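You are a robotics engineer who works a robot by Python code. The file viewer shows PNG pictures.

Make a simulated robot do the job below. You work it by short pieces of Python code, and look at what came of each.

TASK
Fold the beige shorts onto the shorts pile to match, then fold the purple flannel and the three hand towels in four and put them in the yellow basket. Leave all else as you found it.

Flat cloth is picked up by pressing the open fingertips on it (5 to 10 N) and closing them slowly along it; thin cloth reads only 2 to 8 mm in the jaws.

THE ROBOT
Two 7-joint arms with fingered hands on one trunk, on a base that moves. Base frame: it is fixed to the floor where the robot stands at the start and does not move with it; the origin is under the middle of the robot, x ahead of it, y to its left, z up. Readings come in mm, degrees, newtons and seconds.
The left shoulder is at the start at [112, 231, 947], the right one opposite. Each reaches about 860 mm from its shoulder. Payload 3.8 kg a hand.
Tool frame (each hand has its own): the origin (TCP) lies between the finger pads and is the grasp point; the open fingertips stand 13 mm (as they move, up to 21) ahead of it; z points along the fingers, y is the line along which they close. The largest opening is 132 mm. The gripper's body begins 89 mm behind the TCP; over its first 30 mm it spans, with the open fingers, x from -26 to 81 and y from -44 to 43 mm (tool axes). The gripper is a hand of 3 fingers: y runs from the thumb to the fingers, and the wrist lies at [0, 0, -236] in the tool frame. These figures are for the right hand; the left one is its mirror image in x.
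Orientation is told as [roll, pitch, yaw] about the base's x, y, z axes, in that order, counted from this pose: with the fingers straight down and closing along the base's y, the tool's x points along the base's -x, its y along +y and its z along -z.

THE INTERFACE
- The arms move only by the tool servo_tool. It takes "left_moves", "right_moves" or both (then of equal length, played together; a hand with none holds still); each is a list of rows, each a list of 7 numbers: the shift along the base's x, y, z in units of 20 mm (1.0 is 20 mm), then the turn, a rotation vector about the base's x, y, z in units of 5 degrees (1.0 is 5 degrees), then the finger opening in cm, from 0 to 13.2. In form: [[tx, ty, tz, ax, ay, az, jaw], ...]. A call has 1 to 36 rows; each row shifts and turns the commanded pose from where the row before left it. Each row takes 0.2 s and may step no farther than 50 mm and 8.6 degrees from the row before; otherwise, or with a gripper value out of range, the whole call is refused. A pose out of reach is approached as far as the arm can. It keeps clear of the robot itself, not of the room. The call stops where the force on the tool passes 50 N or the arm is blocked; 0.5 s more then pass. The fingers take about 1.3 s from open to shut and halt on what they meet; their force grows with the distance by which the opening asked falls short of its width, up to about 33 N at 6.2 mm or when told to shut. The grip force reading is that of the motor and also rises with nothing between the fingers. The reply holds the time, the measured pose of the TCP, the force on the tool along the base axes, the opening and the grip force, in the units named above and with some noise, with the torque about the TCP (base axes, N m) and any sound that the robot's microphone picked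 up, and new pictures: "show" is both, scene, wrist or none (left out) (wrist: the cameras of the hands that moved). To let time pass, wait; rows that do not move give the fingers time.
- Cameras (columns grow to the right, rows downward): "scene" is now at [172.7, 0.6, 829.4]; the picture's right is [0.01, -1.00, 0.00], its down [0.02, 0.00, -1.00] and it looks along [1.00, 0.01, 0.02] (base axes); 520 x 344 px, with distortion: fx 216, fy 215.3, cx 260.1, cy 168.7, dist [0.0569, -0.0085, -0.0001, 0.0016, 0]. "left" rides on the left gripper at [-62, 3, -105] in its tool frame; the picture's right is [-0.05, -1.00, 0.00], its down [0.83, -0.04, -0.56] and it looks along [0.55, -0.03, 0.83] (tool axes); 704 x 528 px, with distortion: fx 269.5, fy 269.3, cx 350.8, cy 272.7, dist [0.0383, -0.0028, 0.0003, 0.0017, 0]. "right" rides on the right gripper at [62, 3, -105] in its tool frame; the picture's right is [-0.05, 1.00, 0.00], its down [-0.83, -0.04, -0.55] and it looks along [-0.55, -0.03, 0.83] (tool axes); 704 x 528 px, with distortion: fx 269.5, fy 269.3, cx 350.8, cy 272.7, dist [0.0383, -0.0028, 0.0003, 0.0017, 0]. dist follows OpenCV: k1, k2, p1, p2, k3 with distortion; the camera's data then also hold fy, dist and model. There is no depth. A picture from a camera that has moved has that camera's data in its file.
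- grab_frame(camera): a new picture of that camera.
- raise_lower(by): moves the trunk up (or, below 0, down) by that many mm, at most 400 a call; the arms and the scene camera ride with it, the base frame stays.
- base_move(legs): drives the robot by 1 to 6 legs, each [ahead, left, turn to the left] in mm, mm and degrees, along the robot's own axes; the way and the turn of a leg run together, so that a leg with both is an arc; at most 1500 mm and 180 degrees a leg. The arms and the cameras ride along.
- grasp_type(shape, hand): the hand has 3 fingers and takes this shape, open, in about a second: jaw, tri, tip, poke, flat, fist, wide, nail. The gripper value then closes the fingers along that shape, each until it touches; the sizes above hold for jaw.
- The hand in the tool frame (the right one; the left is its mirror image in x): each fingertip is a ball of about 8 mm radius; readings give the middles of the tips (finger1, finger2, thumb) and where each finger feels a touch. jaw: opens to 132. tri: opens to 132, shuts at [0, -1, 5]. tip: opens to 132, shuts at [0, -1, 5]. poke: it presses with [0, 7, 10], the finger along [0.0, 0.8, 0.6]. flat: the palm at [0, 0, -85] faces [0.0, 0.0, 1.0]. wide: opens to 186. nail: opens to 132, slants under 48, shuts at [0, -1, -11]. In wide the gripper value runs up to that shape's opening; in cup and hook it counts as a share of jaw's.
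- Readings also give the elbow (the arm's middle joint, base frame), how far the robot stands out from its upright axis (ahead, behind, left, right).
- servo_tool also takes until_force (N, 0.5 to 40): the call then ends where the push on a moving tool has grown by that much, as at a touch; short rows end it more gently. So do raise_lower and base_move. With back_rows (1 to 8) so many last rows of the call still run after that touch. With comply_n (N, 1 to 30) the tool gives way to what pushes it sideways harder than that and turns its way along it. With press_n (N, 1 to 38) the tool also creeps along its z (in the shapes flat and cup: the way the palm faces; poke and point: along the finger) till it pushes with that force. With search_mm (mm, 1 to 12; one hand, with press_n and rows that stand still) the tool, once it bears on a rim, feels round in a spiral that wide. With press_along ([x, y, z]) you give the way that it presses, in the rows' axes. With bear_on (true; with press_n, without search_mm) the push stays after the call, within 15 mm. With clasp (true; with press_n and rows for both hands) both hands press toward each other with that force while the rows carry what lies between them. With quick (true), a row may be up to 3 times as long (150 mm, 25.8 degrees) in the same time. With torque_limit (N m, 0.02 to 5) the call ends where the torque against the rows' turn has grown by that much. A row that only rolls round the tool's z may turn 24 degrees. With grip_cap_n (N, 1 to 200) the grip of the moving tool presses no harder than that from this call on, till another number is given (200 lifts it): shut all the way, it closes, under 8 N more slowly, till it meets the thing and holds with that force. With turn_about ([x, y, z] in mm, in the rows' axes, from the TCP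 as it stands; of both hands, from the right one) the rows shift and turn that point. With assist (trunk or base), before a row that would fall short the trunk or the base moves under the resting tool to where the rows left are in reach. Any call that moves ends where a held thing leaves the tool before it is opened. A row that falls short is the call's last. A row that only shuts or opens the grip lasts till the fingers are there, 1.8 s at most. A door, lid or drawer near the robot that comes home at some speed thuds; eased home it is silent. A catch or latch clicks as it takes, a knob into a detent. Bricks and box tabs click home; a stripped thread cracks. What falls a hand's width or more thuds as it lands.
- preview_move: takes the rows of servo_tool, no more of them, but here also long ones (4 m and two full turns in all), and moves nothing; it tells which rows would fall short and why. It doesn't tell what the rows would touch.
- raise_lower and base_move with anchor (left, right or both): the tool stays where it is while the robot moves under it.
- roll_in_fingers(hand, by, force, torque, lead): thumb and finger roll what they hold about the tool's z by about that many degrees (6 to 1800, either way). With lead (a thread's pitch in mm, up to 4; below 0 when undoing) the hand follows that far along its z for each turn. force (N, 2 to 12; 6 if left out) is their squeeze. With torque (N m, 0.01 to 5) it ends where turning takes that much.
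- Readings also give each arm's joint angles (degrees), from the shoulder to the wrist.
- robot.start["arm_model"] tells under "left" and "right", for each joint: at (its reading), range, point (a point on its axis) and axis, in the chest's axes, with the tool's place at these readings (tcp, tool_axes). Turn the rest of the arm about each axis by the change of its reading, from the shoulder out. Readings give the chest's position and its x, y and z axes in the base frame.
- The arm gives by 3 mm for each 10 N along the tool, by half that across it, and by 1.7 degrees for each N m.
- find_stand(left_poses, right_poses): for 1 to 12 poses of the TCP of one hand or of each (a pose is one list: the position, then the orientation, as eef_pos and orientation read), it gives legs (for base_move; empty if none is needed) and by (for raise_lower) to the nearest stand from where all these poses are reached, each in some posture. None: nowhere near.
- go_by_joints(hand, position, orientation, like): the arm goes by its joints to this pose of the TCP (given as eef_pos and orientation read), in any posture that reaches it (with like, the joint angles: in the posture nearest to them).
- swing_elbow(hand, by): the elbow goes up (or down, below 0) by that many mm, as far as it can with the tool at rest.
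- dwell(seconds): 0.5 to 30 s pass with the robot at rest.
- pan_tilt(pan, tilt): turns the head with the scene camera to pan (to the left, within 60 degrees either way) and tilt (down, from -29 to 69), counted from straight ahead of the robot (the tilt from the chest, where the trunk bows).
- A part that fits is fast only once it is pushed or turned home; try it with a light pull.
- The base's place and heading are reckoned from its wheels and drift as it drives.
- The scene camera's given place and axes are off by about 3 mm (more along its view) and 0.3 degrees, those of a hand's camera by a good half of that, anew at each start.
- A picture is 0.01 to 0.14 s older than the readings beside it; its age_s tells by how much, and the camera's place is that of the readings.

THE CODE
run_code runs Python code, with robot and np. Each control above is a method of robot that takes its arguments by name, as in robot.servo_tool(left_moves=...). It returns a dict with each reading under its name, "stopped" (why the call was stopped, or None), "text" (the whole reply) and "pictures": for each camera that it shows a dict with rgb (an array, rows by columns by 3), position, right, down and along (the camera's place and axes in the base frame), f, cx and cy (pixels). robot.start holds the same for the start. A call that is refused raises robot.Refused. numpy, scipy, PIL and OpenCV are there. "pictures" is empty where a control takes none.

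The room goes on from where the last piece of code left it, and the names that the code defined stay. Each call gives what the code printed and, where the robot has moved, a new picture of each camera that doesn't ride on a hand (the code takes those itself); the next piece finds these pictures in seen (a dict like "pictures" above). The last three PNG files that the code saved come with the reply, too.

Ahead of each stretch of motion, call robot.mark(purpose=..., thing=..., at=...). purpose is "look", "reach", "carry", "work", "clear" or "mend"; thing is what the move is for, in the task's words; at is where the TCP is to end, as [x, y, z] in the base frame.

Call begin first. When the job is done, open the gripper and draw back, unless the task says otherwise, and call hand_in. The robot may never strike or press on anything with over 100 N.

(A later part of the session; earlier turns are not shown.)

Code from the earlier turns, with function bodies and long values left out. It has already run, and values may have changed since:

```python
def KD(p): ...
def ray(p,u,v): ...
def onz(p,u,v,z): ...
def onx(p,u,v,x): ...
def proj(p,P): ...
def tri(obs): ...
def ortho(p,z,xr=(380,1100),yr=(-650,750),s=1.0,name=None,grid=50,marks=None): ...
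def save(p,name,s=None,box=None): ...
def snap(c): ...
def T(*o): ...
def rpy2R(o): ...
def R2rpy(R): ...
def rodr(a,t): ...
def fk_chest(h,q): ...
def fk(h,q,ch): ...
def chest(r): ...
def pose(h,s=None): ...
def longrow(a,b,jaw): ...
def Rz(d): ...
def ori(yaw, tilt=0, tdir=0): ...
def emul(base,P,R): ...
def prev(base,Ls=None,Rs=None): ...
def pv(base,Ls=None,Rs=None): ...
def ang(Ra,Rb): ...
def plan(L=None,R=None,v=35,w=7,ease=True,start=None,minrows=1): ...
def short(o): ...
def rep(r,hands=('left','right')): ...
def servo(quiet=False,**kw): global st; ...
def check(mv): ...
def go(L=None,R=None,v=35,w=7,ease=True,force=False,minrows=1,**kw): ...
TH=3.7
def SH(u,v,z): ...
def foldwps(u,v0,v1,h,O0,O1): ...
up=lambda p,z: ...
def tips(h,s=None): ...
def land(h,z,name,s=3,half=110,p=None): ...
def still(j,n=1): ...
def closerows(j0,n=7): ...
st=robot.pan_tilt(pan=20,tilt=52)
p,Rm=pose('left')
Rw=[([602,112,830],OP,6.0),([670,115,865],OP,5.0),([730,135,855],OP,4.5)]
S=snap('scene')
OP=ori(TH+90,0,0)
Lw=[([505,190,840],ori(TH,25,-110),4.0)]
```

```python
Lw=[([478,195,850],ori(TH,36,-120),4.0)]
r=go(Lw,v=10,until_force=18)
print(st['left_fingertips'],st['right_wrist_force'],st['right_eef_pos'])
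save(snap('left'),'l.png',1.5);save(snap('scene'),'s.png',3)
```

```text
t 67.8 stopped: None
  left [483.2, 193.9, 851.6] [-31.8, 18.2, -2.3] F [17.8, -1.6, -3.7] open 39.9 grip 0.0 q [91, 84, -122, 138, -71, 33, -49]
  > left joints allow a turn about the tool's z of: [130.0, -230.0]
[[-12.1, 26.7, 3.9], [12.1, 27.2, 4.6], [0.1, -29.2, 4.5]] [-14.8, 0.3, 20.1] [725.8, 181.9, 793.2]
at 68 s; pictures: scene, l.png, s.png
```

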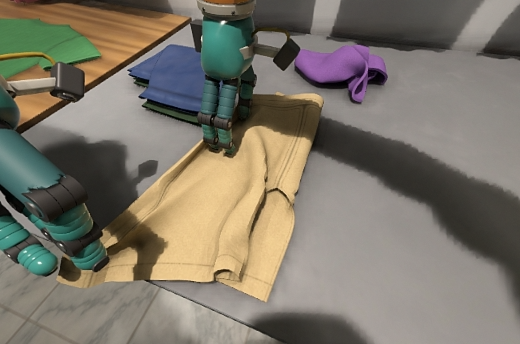

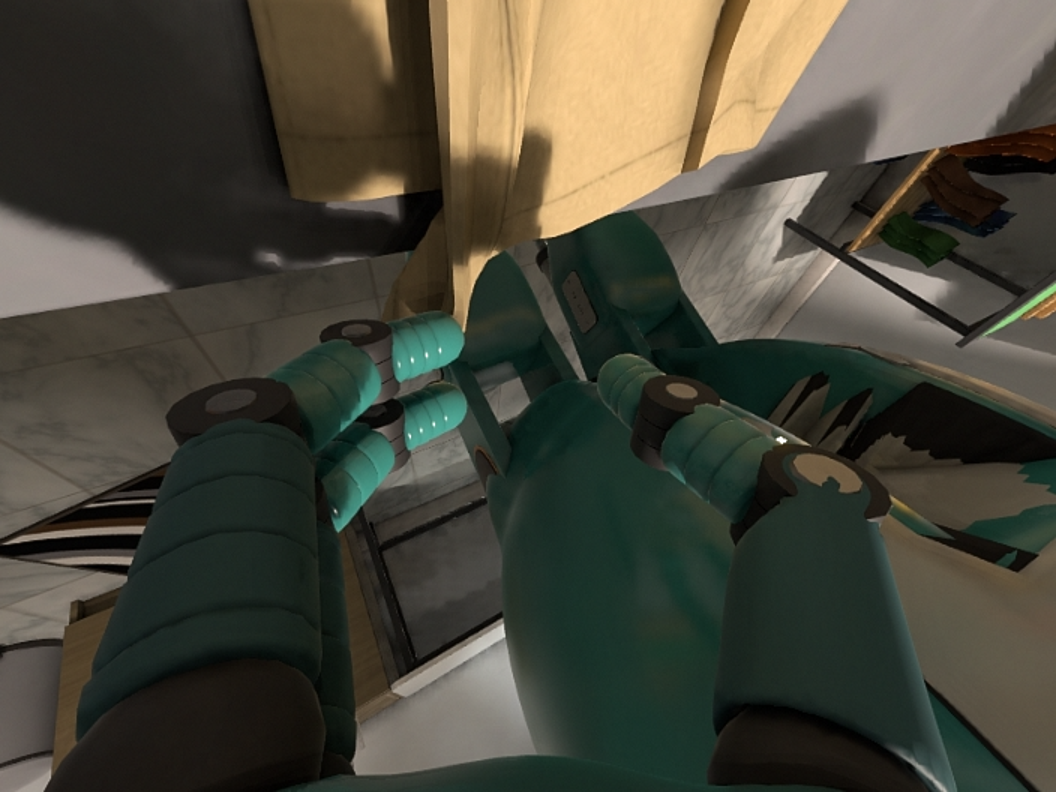

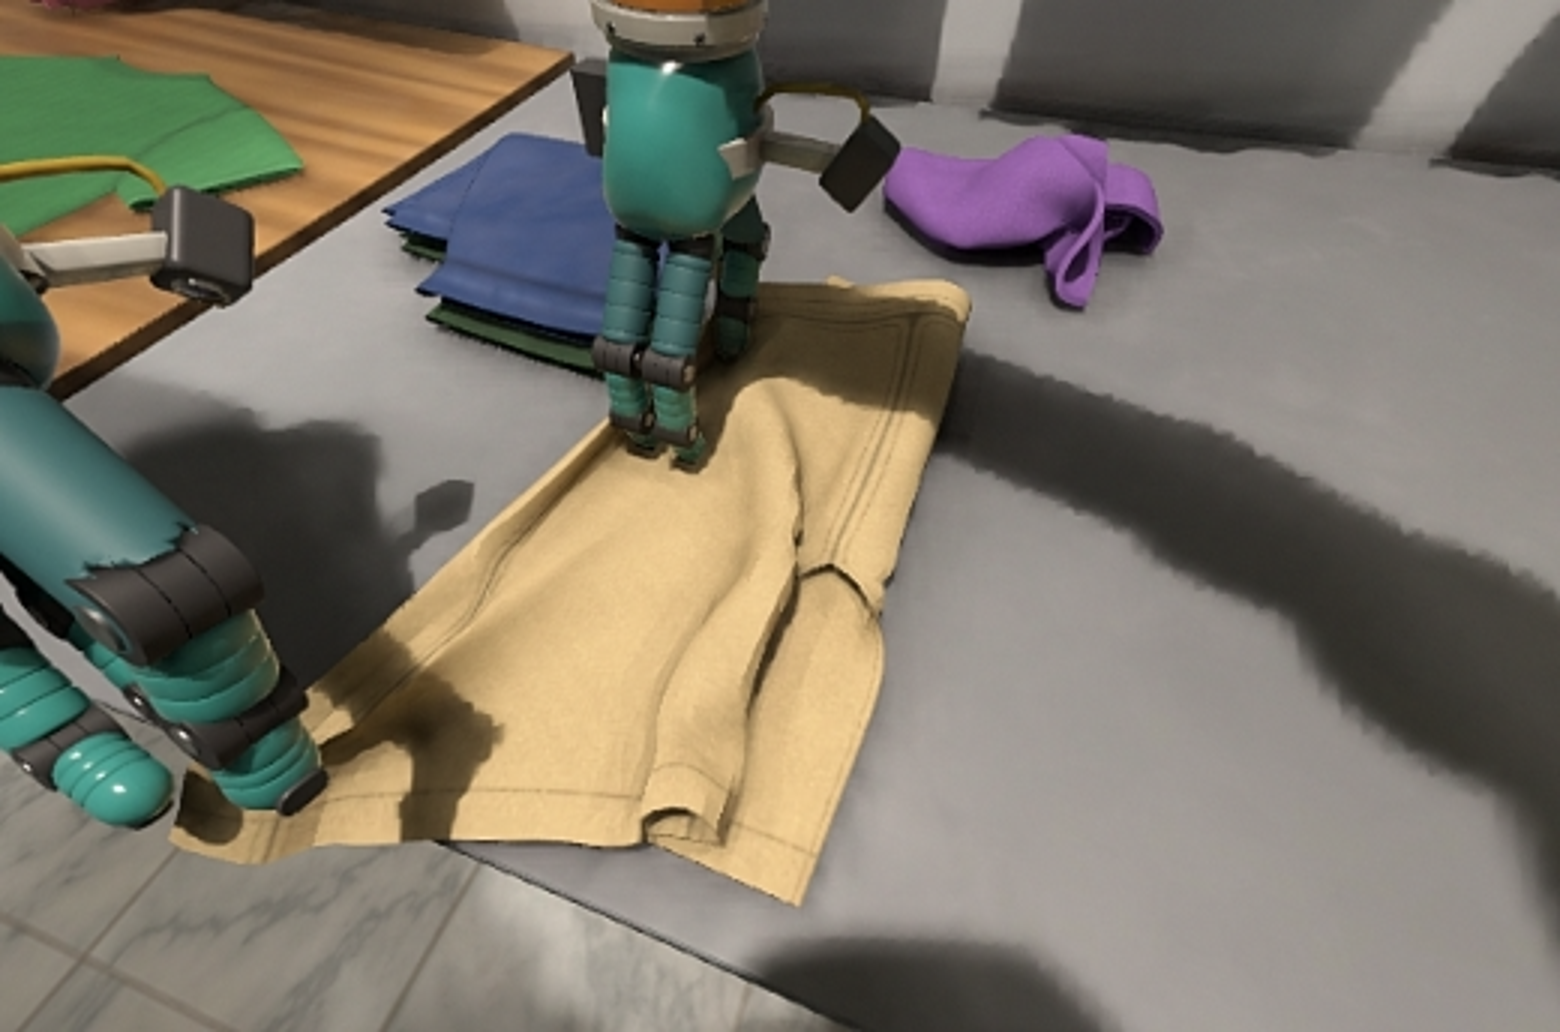

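```python
p=snap('left');save(p,'l0.png',box=(220,160,360,290))
p0,Rm=pose('left')
# keep the fingertips in place while they open
newp=p0-Rm[:,1]*35+np.array([-8,0,0])
r=go([(newp,Rm,11.0)],v=6)
print(st['left_fingertips'],st['right_wrist_force'],st['right_eef_pos'])
save(snap('left'),'l.png',1.5);save(snap('scene'),'s.png',3)
```

```text
t 70.0 stopped: None
  left [481.5, 162.1, 866.9] [-32.2, 16.9, -4.0] F [21.1, -3.8, -4.0] open 111.0 grip 0.1 q [96, 80, -122, 142, -76, 30, -39]
  > left joints allow a turn about the tool's z of: [140.0, -230.0]
[[-12.4, 70.9, 3.2], [12.0, 62.1, 4.4], [0.0, -63.8, 5.5]] [-16.6, 2.3, 21.1] [723.3, 182.8, 794.4]
at 70 s; pictures: scene, l0.png, l.png, s.png
```

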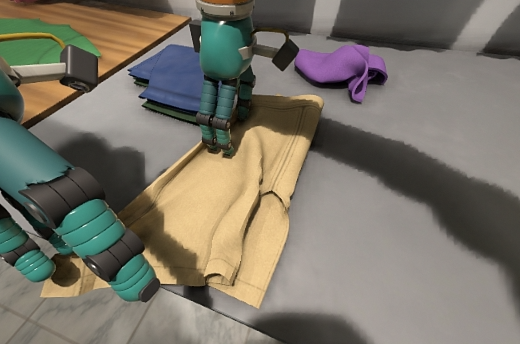

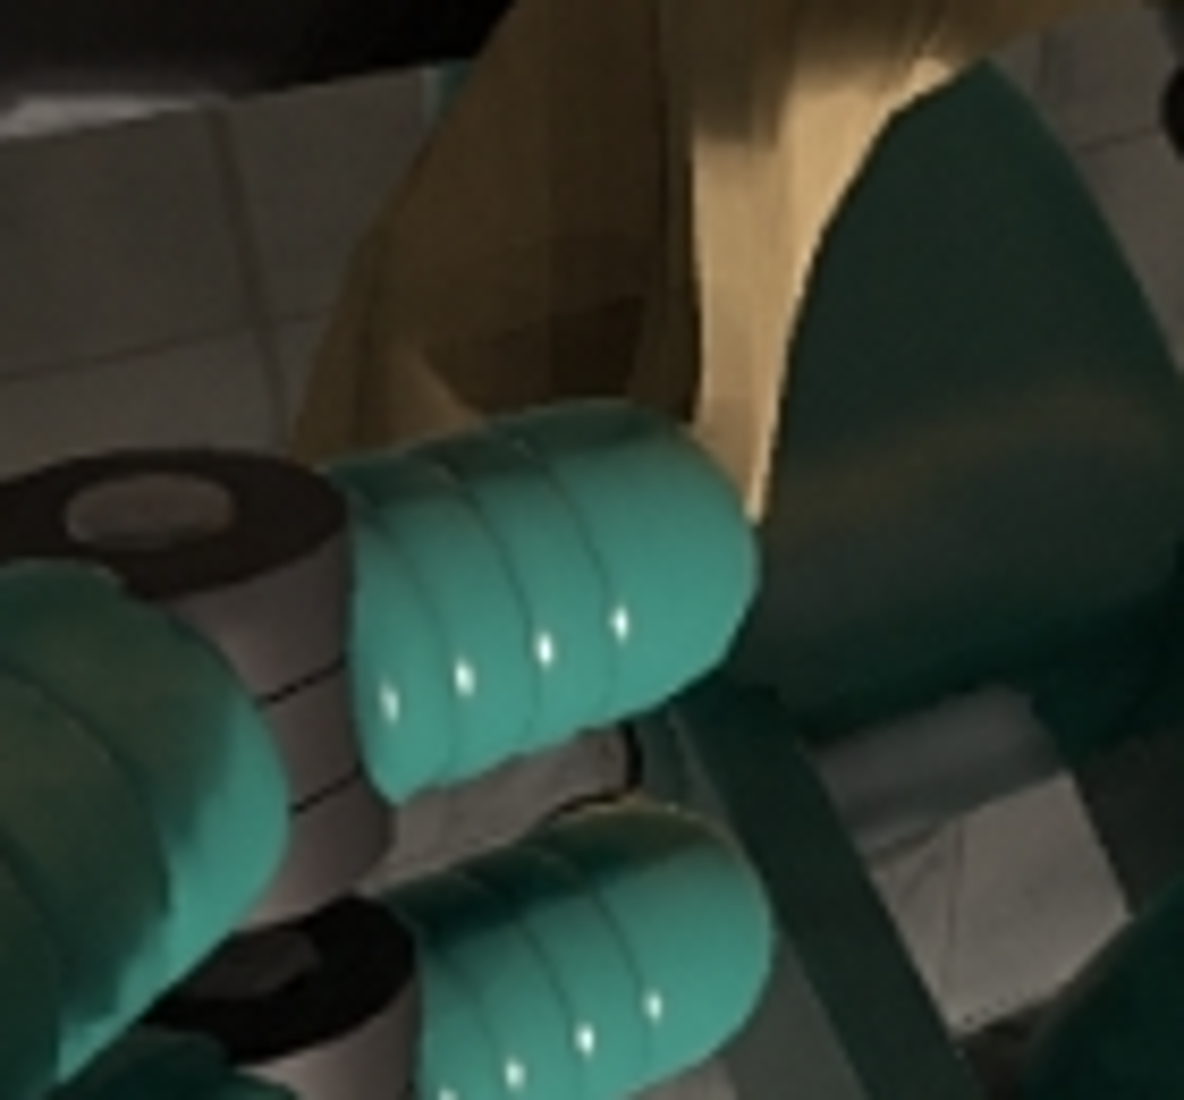

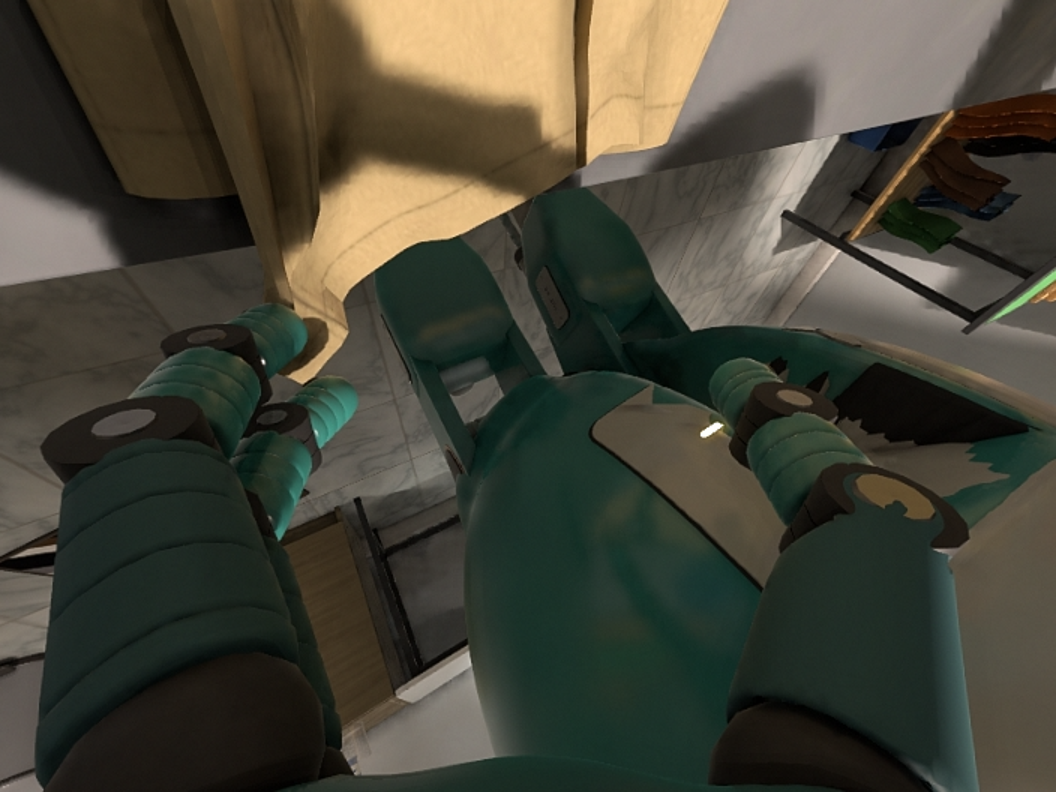

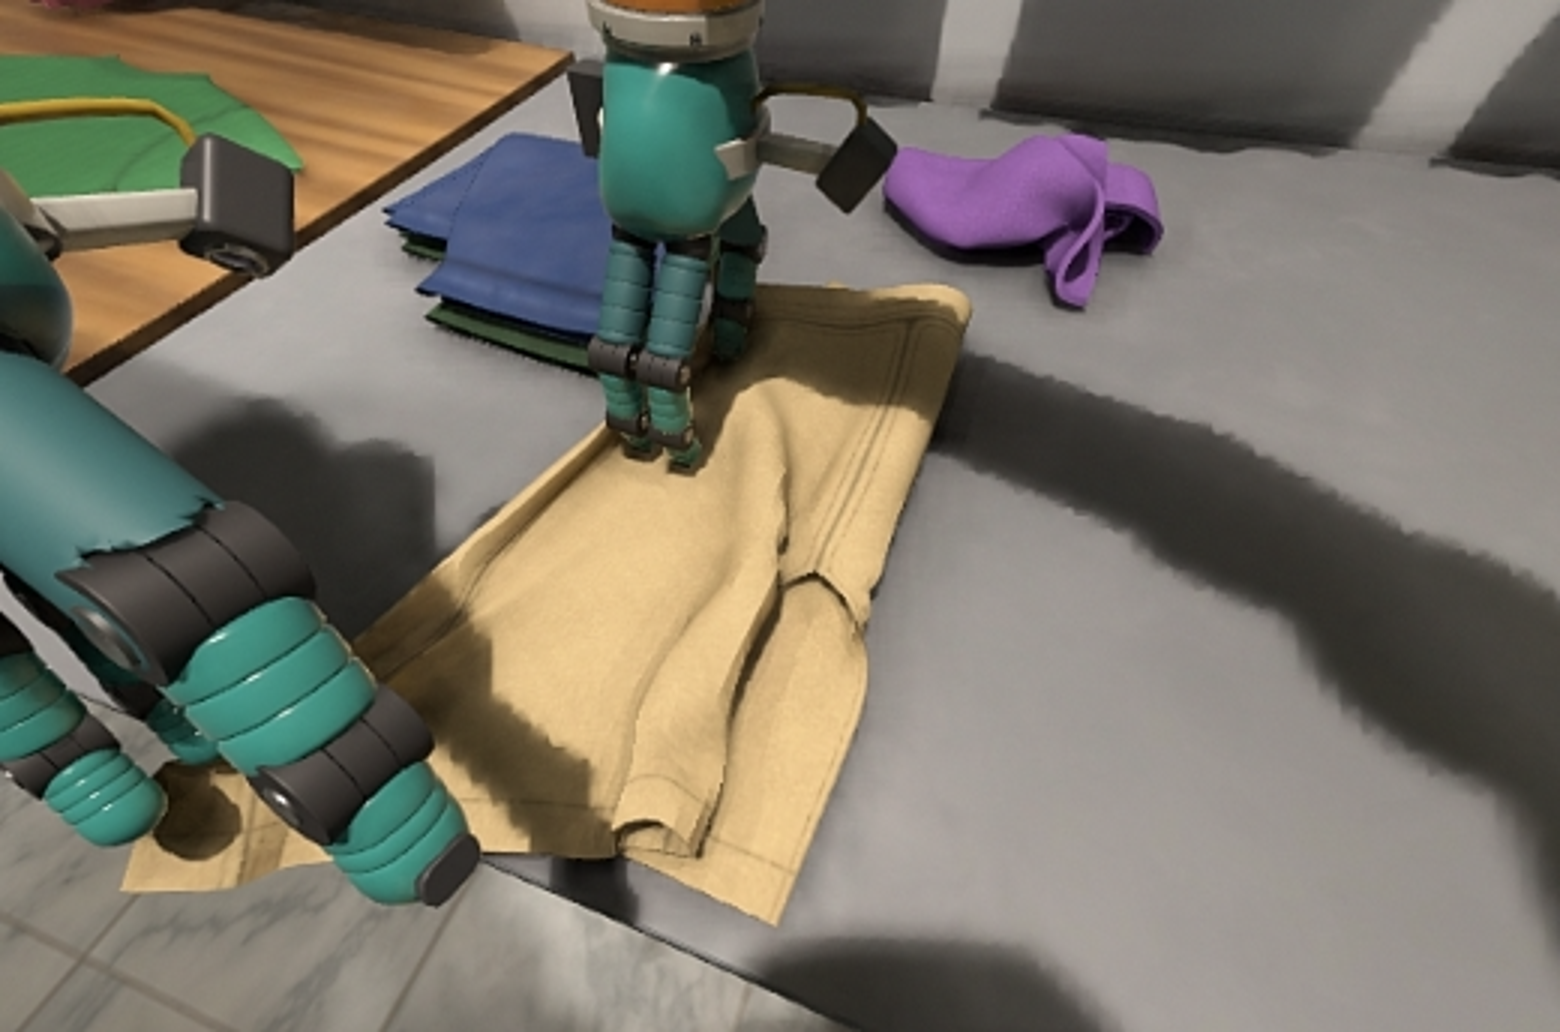

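```python
f1=tips('left')[0];pin=tips('right')[:2].mean(0);print(f1,pin,np.linalg.norm(f1-pin))
def at_f1(P,Rm,jaw): return (np.array(P,float)-Rm@np.array([-12,jaw*5+8,5]),Rm,jaw)
O1=ori(-40,30,-100);O2=ori(-80,28,-88)
Lw=[at_f1([525,218,850],O1,8),at_f1([560,215,890],O2,6)]
print(check(plan(Lw,v=12)))
r=go(Lw,v=12)
print(st['left_fingertips'],st['right_wrist_force'],st['right_eef_pos'])
save(snap('left'),'l.png',1.5);save(snap('scene'),'s.png',3)
```

```text
[485.7 220.2 824.6] [670.6 179.  791.3] 192.37134555058518
left hand would fall short: row 4, 5, 6, 7, 8, 10, 13 (row 4: joint 3, 4 at its end (1 is at the shoulder); short by 5.0 mm and 7.0 degrees; another posture of the arm reaches the last pose; with assist the robot looks for a place from which the rows are in reach)
PREVIEW: left hand would fall short: row 4, 5, 6, 7, 8, 10, 13 (row 4: joint 3, 4 at its end (1 is at the shoulder); short by 5.0 mm and 7.0 degrees; another posture of the arm reaches the last pose; with assist the robot looks for a place from which the rows are in reach)
Traceback (most recent call last):
  File "code31", line 7, in <module>
    r=go(Lw,v=12)
  File "code9", line 68, in go
    if not force: raise RuntimeError('not in reach')
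                  ^^^^^^^^^^^^^^^^^^^^^^^^^^^^^^^^^^
RuntimeError: not in reach
at 70 s; pictures: scene
```

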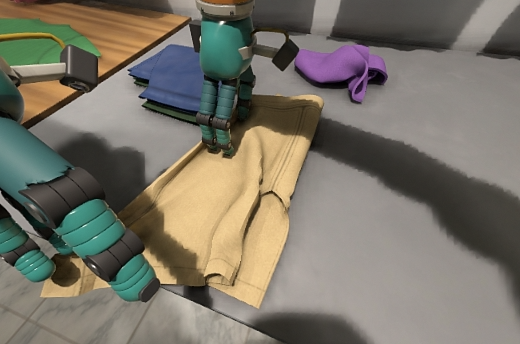

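```python
for yawE in (-135,-120):
    Lw=[at_f1([535,255,835],ori(-25,28,-110),8),at_f1([570,285,845],ori(-75,18,-100),6.5),at_f1([585,295,850],ori(yawE,8,-90),6)]
    c=check(plan(Lw,v=12));print(yawE,c)
    if 'every' in c: break
r=go(Lw,v=12)
print(st['left_fingertips'],st['right_wrist_force'],st['right_eef_pos'])
save(snap('left'),'l.png',1.5);save(snap('scene'),'s.png',3)
```

```text
-135 every row is in reach
t 75.3 stopped: None
  left [555.3, 333.4, 850.0] [5.8, -4.4, -131.6] F [1.0, -1.0, -0.7] open 60.4 grip 0.3 q [98, 98, -124, 138, -104, 46, -167]
  > left joints allow a turn about the tool's z of: [10.0, -340.0]
[[-11.7, 39.7, 5.2], [12.1, 38.7, 4.5], [-0.3, -38.4, 4.5]] [-4.7, 2.1, 21.3] [729.2, 180.0, 794.9]
at 75 s; pictures: scene, l.png, s.png
```

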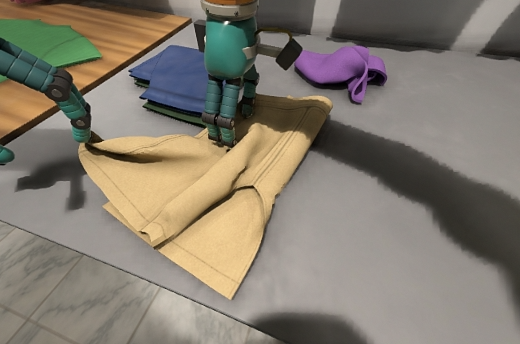

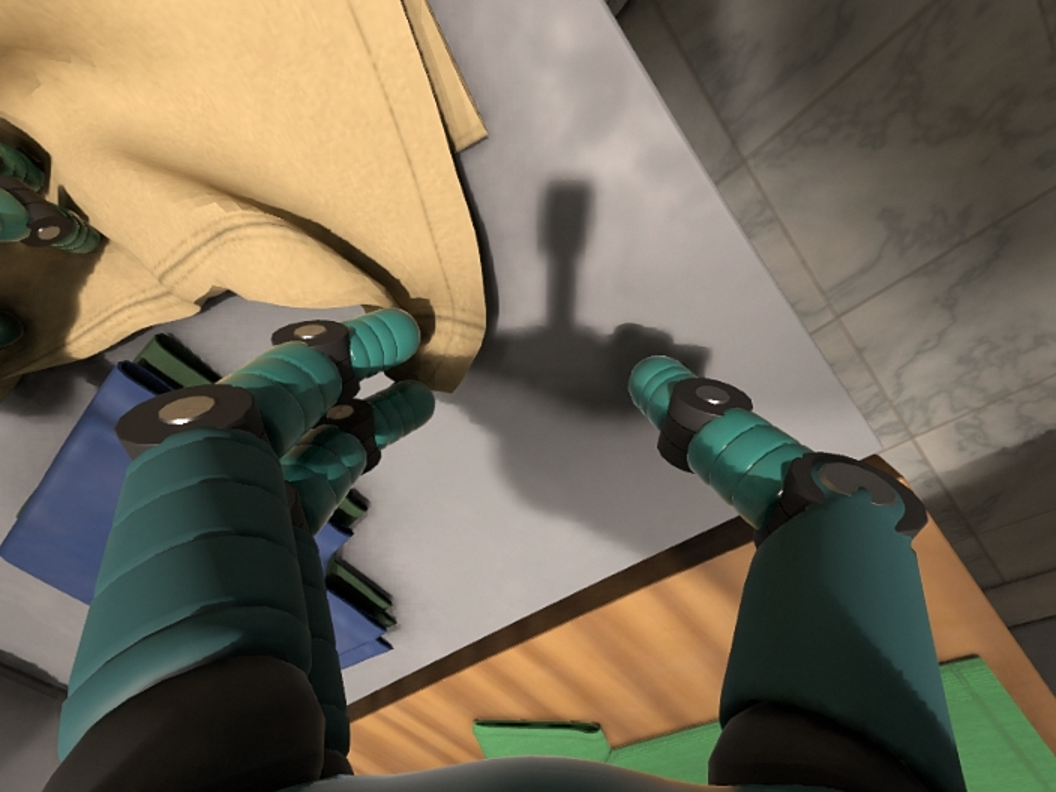

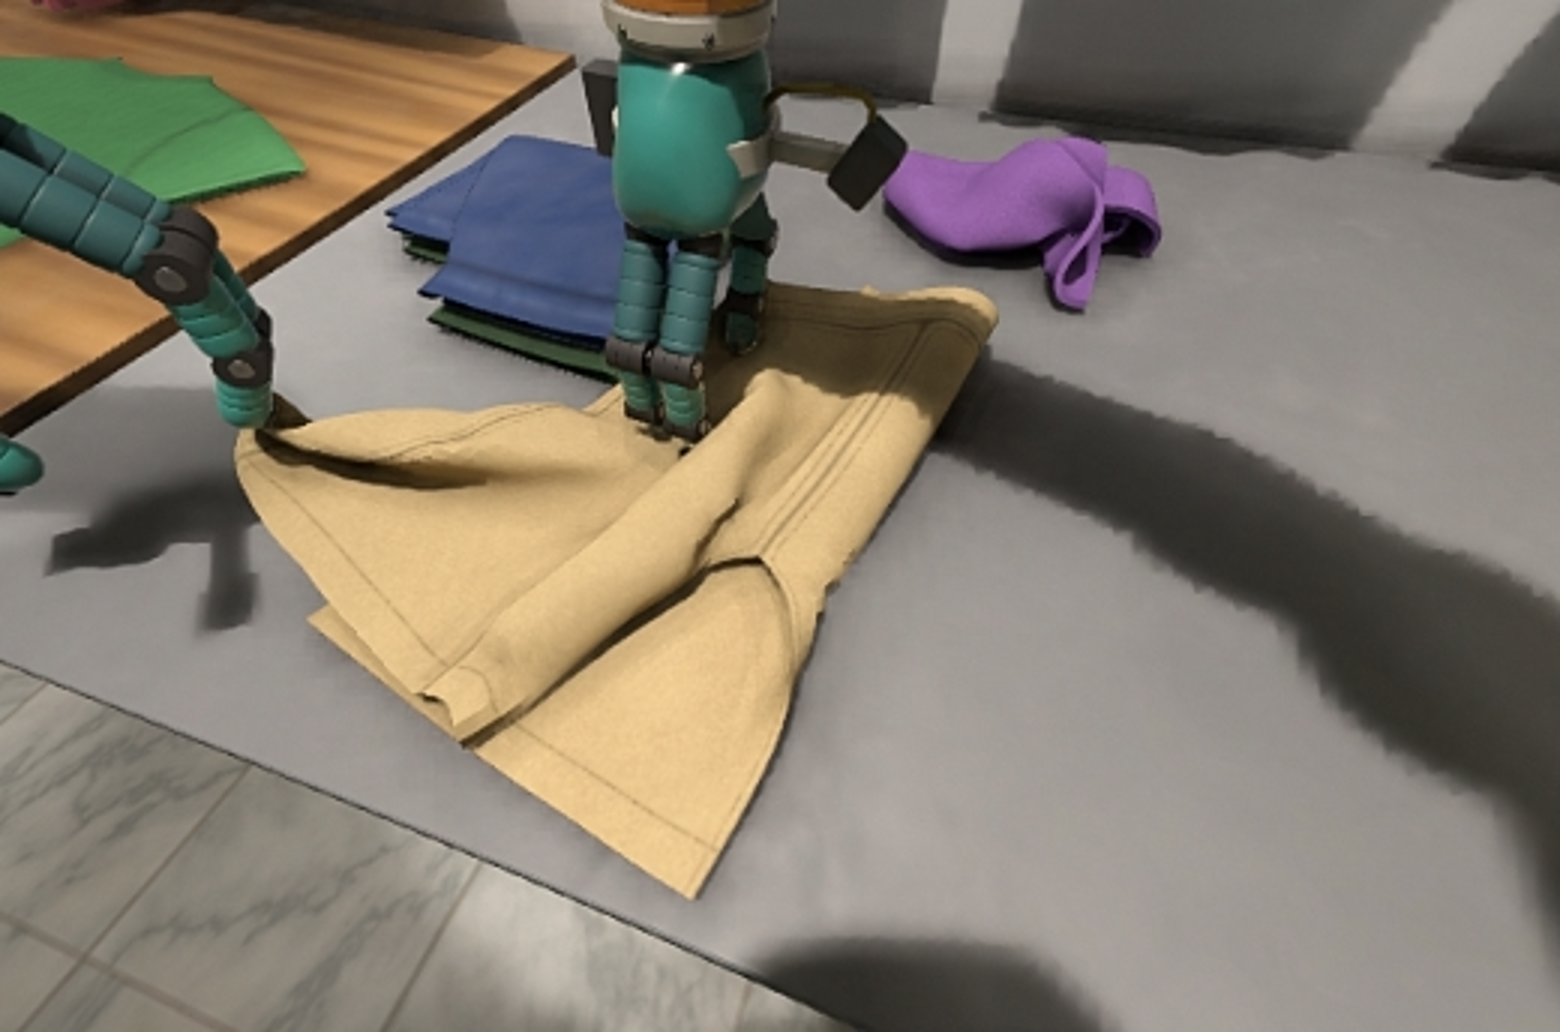

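```python
save(snap('scene'),'z.png',box=(55,110,125,170))
p0,Rm=pose('left');d=tips('left')[0]-tips('right')[:2].mean(0);d/=np.linalg.norm(d)
r=go([(p0+d*45,Rm,6)],v=8,until_force=20)
print(st['left_fingertips'],st['right_wrist_force'],st['right_eef_pos'])
save(snap('left'),'l.png',1.5);save(snap('scene'),'s.png',3)
```

```text
PREVIEW: left hand would fall short: row 6, 7 (row 6: joint 3, 7 at its end (1 is at the shoulder); short by 6.0 mm and 0.0 degrees; another posture of the arm reaches the last pose; with assist the robot looks for a place from which the rows are in reach)
Traceback (most recent call last):
  File "code33", line 4, in <module>
    r=go([(p0+d*45,Rm,6)],v=8,until_force=20)
  File "code9", line 68, in go
    if not force: raise RuntimeError('not in reach')
                  ^^^^^^^^^^^^^^^^^^^^^^^^^^^^^^^^^^
RuntimeError: not in reach
at 75 s; pictures: scene, z.png
```

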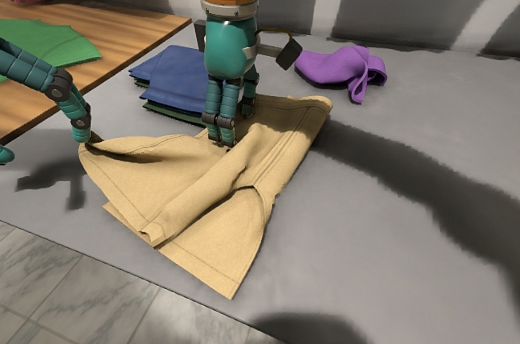

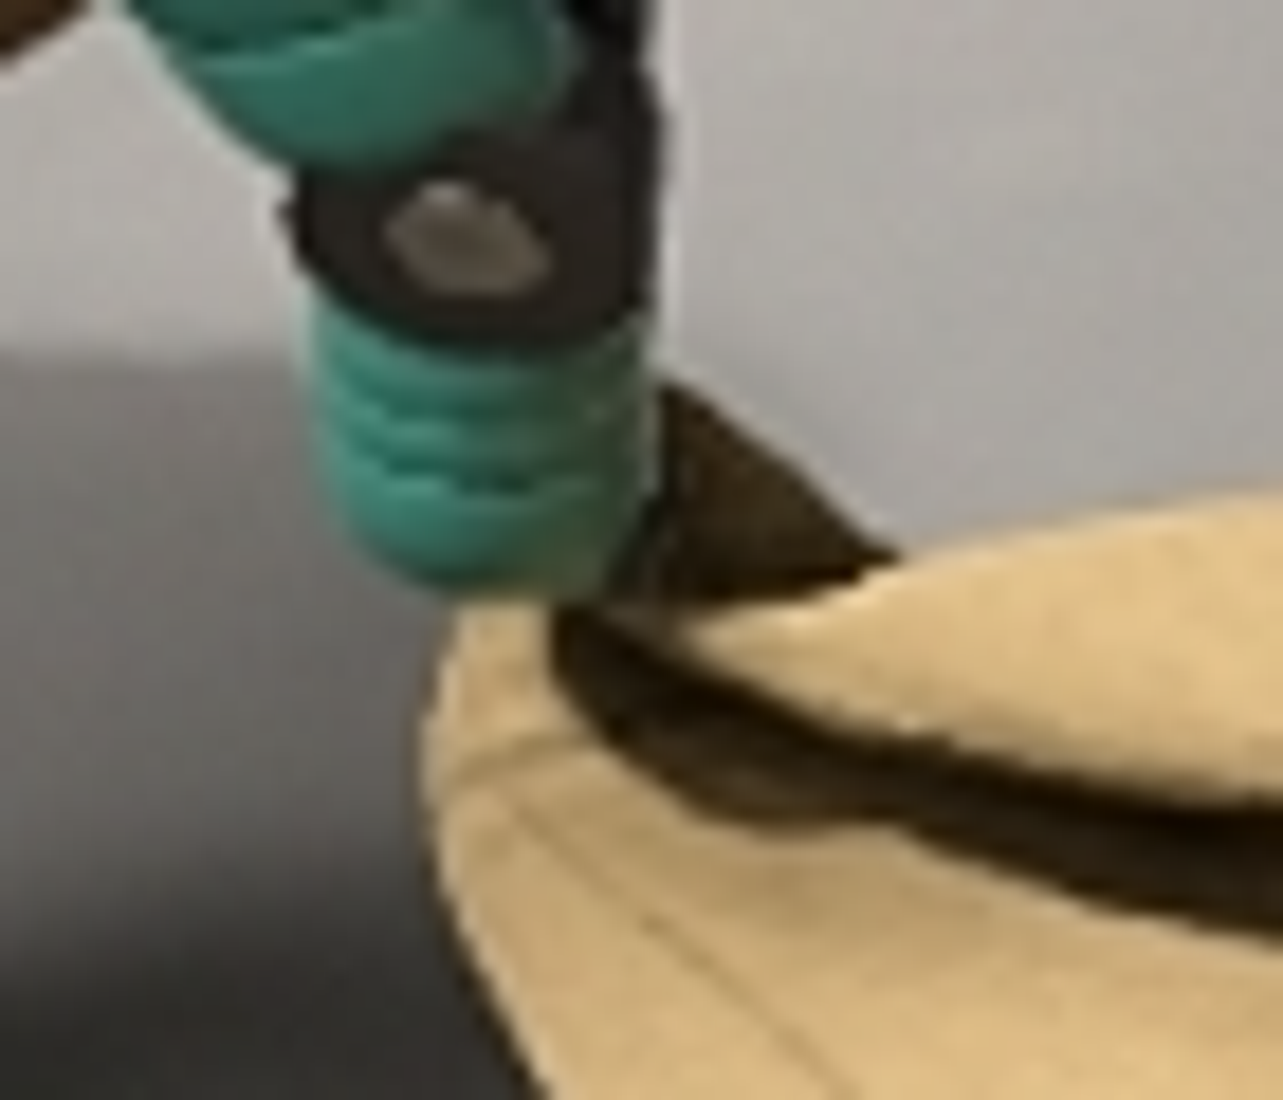

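```python
f1=tips('left')[0]
r=go([at_f1(f1+d*45,ori(-118,12,-90),6)],v=8,until_force=20)
print(st['left_fingertips'],st['right_wrist_force'],st['right_eef_pos'])
save(snap('left'),'l.png',1.5);save(snap('scene'),'s.png',3)
```

```text
t 77.8 stopped: None
  left [524.8, 353.7, 862.9] [5.7, -10.3, -119.3] F [9.8, -11.7, -6.7] open 64.4 grip 0.0 q [98, 110, -124, 139, -93, 47, -172]
  > left joints allow a turn about the tool's z of: [0.0, -340.0]
[[-12.3, 45.9, 6.7], [12.1, 38.7, 4.5], [-0.3, -38.4, 4.5]] [-6.3, 8.5, 20.4] [728.6, 183.3, 795.6]
at 79 s; pictures: scene, l.png, s.png
```

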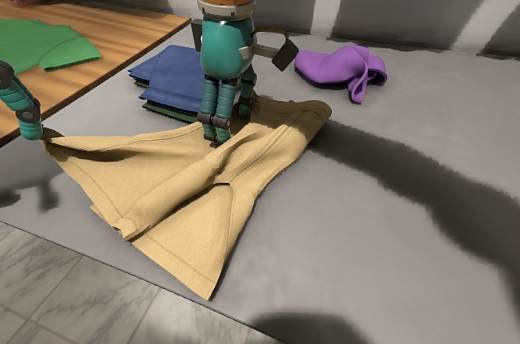

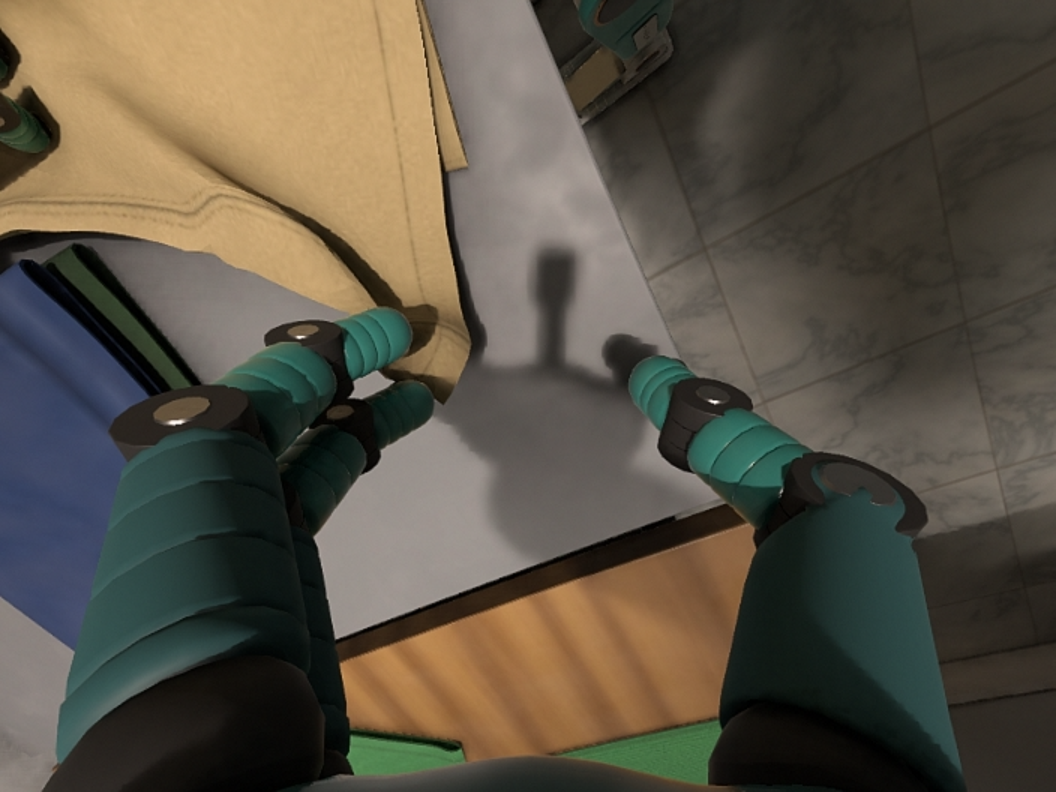

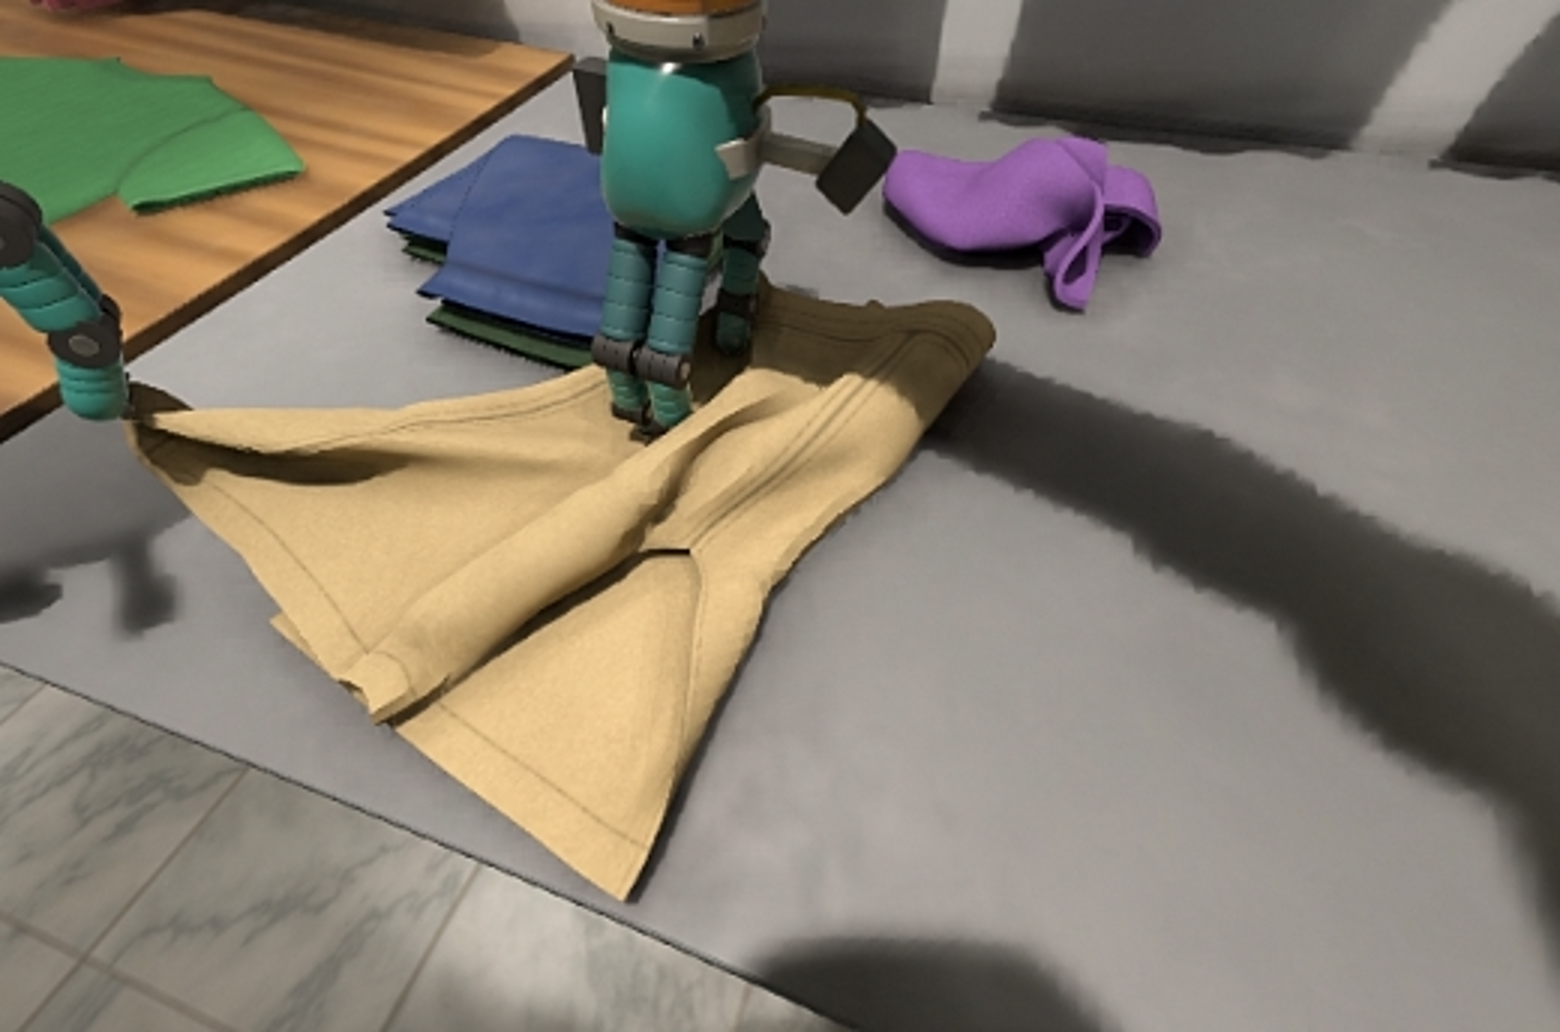

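```python
def avg(c,n=6,g=0.7):
    ims=[snap(c) for _ in range(n)];S=dict(ims[0]);S['rgb']=(255*(np.mean([i['rgb'] for i in ims],0)/255.)**g).astype(np.uint8);return S
S=avg('scene');save(S,'z.png',box=(15,112,70,160))
p=avg('left');save(p,'l.png',box=(190,170,330,290))
print(st['t'],st['text'])
```

```text
77.8 t: 77.8
left_eef_pos: [524.8, 353.7, 862.9]
left_orientation: [5.7, -10.3, -119.3]
left_wrist_force: [9.8, -11.7, -6.7]
left_torque: [0.08, 0.16, -0.13]
left_opening: 64.4
left_grip_force: 0.0
left_shape: tip
left_fingertips: [[-12.3, 45.9, 6.7], [12.1, 38.7, 4.5], [-0.3, -38.4, 4.5]]
left_joint angles: [97.8, 109.7, -123.7, 138.7, -93.4, 47.0, -171.6]
left_elbow: [335.6, 549.9, 1274.8]
right_eef_pos: [728.6, 183.3, 795.6]
right_orientation: [1.5, -1.2, 92.6]
right_wrist_force: [-6.3, 8.5, 20.4]
right_still pressing with: 22
right_torque: [0.07, 0.86, -0.57]
right_opening: 64.5
right_grip_force: 0.9
right_shape: jaw
right_fingertips: [[12.0, 49.5, 5.2], [-12.1, 42.7, 3.7], [-0.3, -35.3, 3.2]]
right_joint angles: [90.9, -1.2, -86.3, 52.9, 87.3, -73.6, -106.4]
right_elbow: [640.1, -91.3, 1115.0]
left joints allow a turn about the tool's z of: [0.0, -340.0]
trunk travel left (down, up): [-474.0, 7.0]
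robot x, y, heading: [319.0, -3.4, 3.9]
stands out: [498.0, 280.0, 624.0, 319.0]
chest position: [302.2, -3.0, 1178.3]
chest axes: [[0.986, 0.0647, -0.1538], [-0.0654, 0.9979, 0.0005], [0.1535, 0.0096, 0.9881]]
head pan, tilt: [20.0, 51.9]
at 79 s; pictures: z.png, l.png
```

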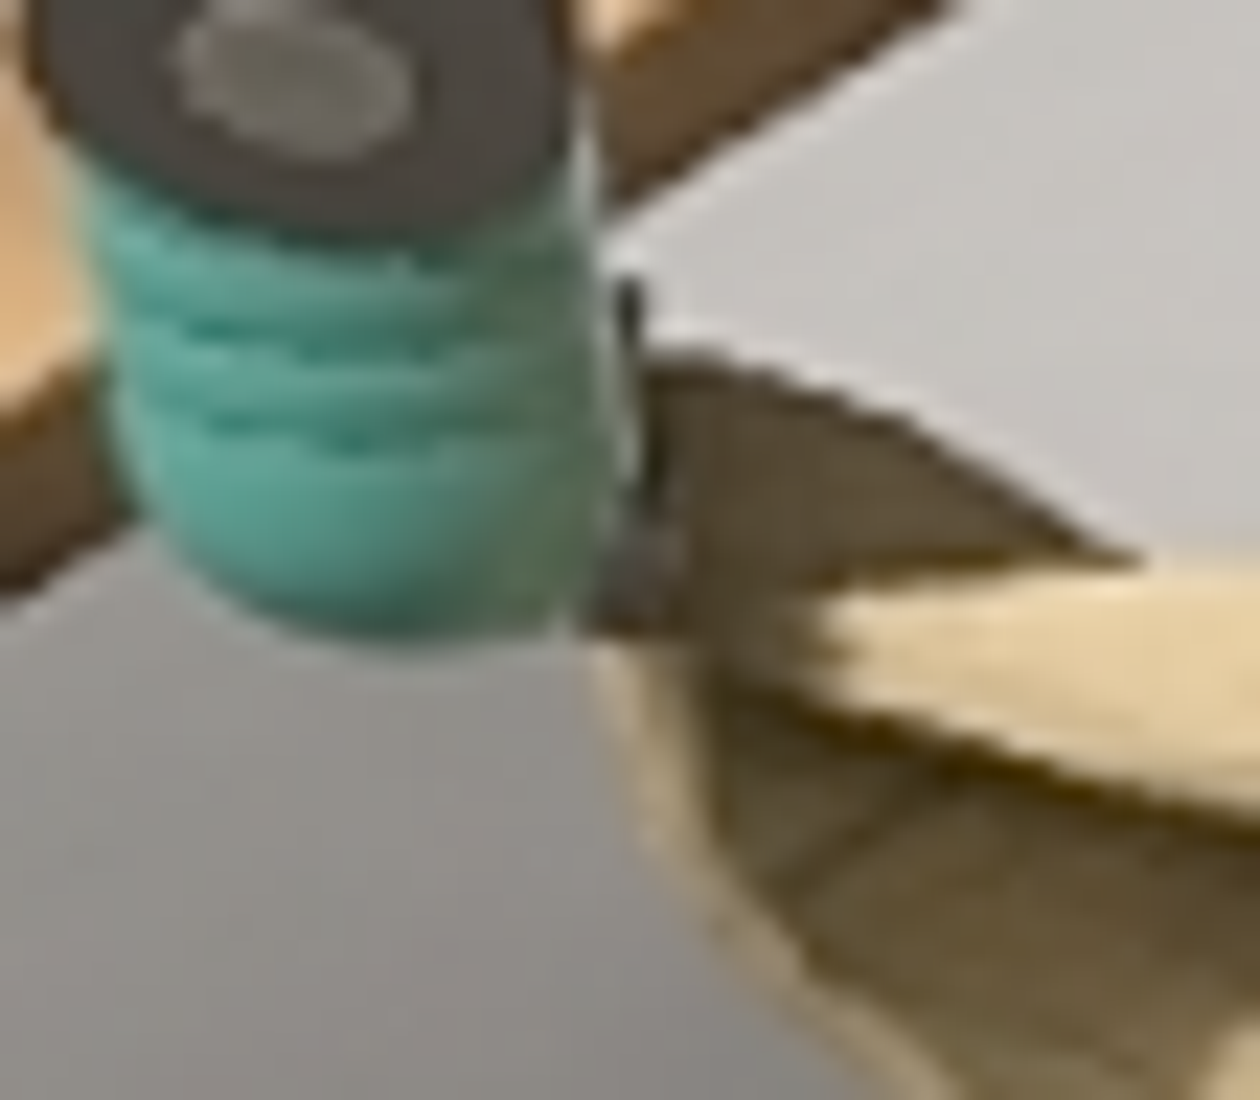

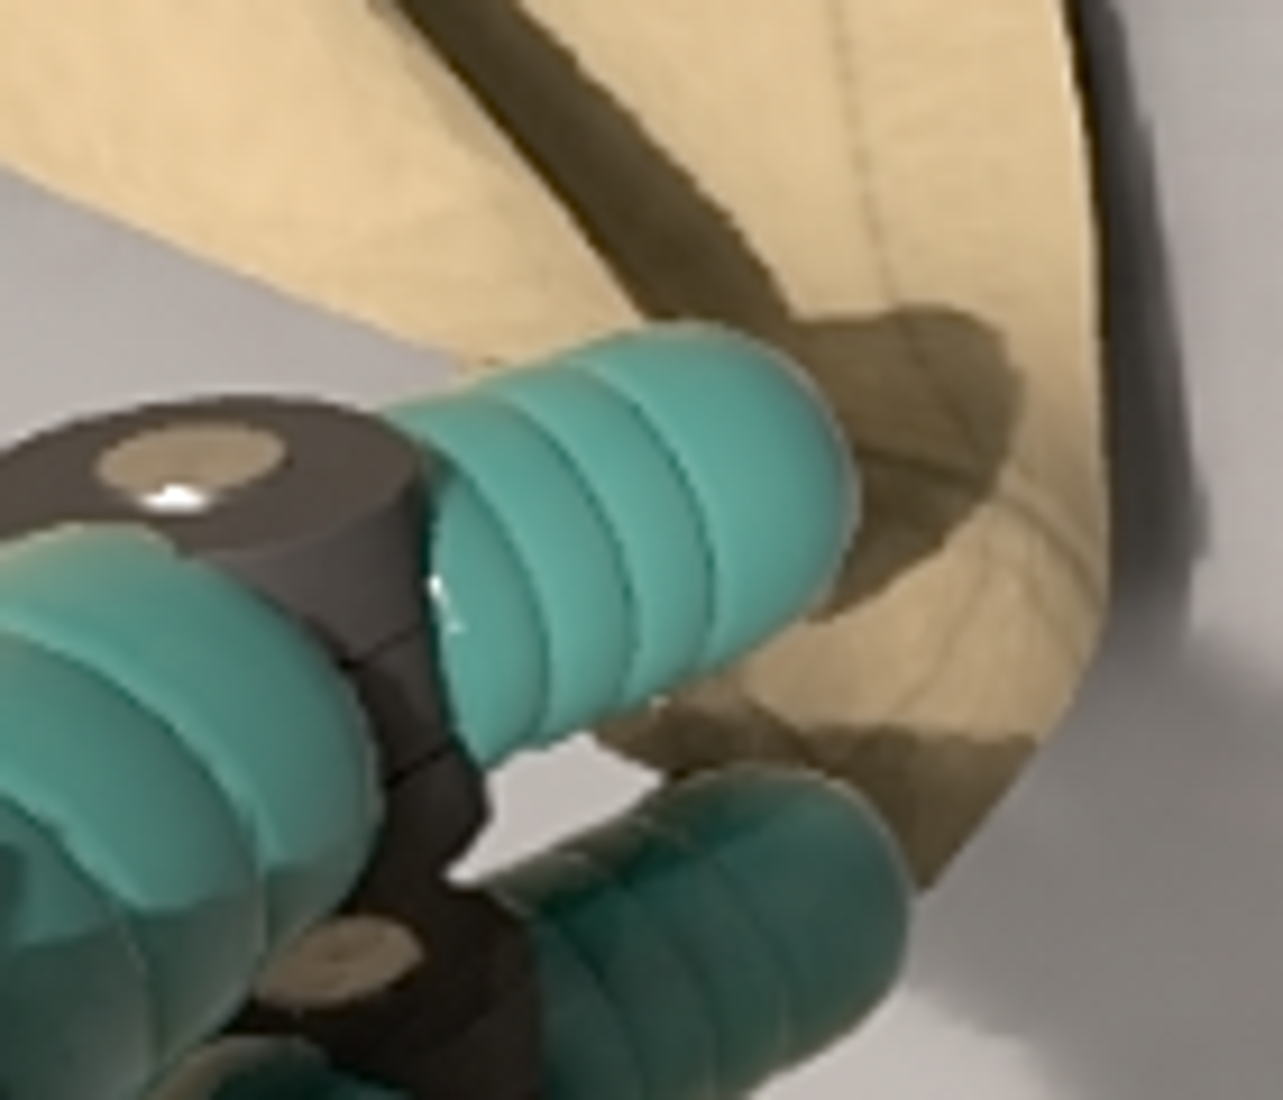

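```python
pin=tips('right')[:2].mean(0);dh=tips('left')[0]-pin;dh[2]=0;dh/=np.linalg.norm(dh);print(pin,dh)
O3=ori(-122,3,np.degrees(np.arctan2(dh[1],dh[0])))
r=go([at_f1(up(pin+dh*158,815),O3,6),at_f1(up(pin+dh*155,797),O3,6)],v=14)
r=servo(left_moves=still(6,4),press_n=4)
save(snap('scene'),'s0.png',3)
rows=[list(map(float,dh*6/20))+[0,0,0,6] for _ in range(11)]
print(check({'left_moves':rows}))
r=servo(left_moves=rows,press_n=4)
print(st['left_fingertips'],st['right_wrist_force'],st['right_eef_pos'])
save(snap('left'),'l.png',1.5);save(snap('scene'),'s.png',3)
```

```text
[682.4 181.3 792.4] [-0.7  0.7  0. ]
t 81.9 stopped: None
  left [550.2, 332.7, 804.3] [-2.9, 0.7, -121.1] F [0.1, -0.6, 0.8] open 60.2 grip 0.2 q [91, 85, -122, 136, -115, 53, -140]
  > left joints allow a turn about the tool's z of: [40.0, -320.0]
t 83.0 stopped: None
  left [551.9, 331.5, 801.0] [-2.8, 0.7, -121.2] F [0.1, 1.4, 1.2] open 59.4 grip 0.0 q [91, 84, -122, 135, -116, 52, -140]
  > left joints allow a turn about the tool's z of: [40.0, -320.0]
every row is in reach
t 85.7 stopped: None
  left [513.5, 374.6, 801.9] [-1.4, 0.3, -122.0] F [11.7, -14.8, 2.8] open 66.4 grip 0.1 q [88, 97, -125, 138, -120, 49, -149]
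  > left joints allow a turn about the tool's z of: [30.0, -320.0]
[[-12.0, 50.9, 5.7], [12.1, 38.7, 4.5], [-0.3, -38.4, 4.5]] [-7.1, 10.8, 22.0] [726.7, 185.9, 794.9]
at 86 s; pictures: scene, s0.png, l.png, s.png
```

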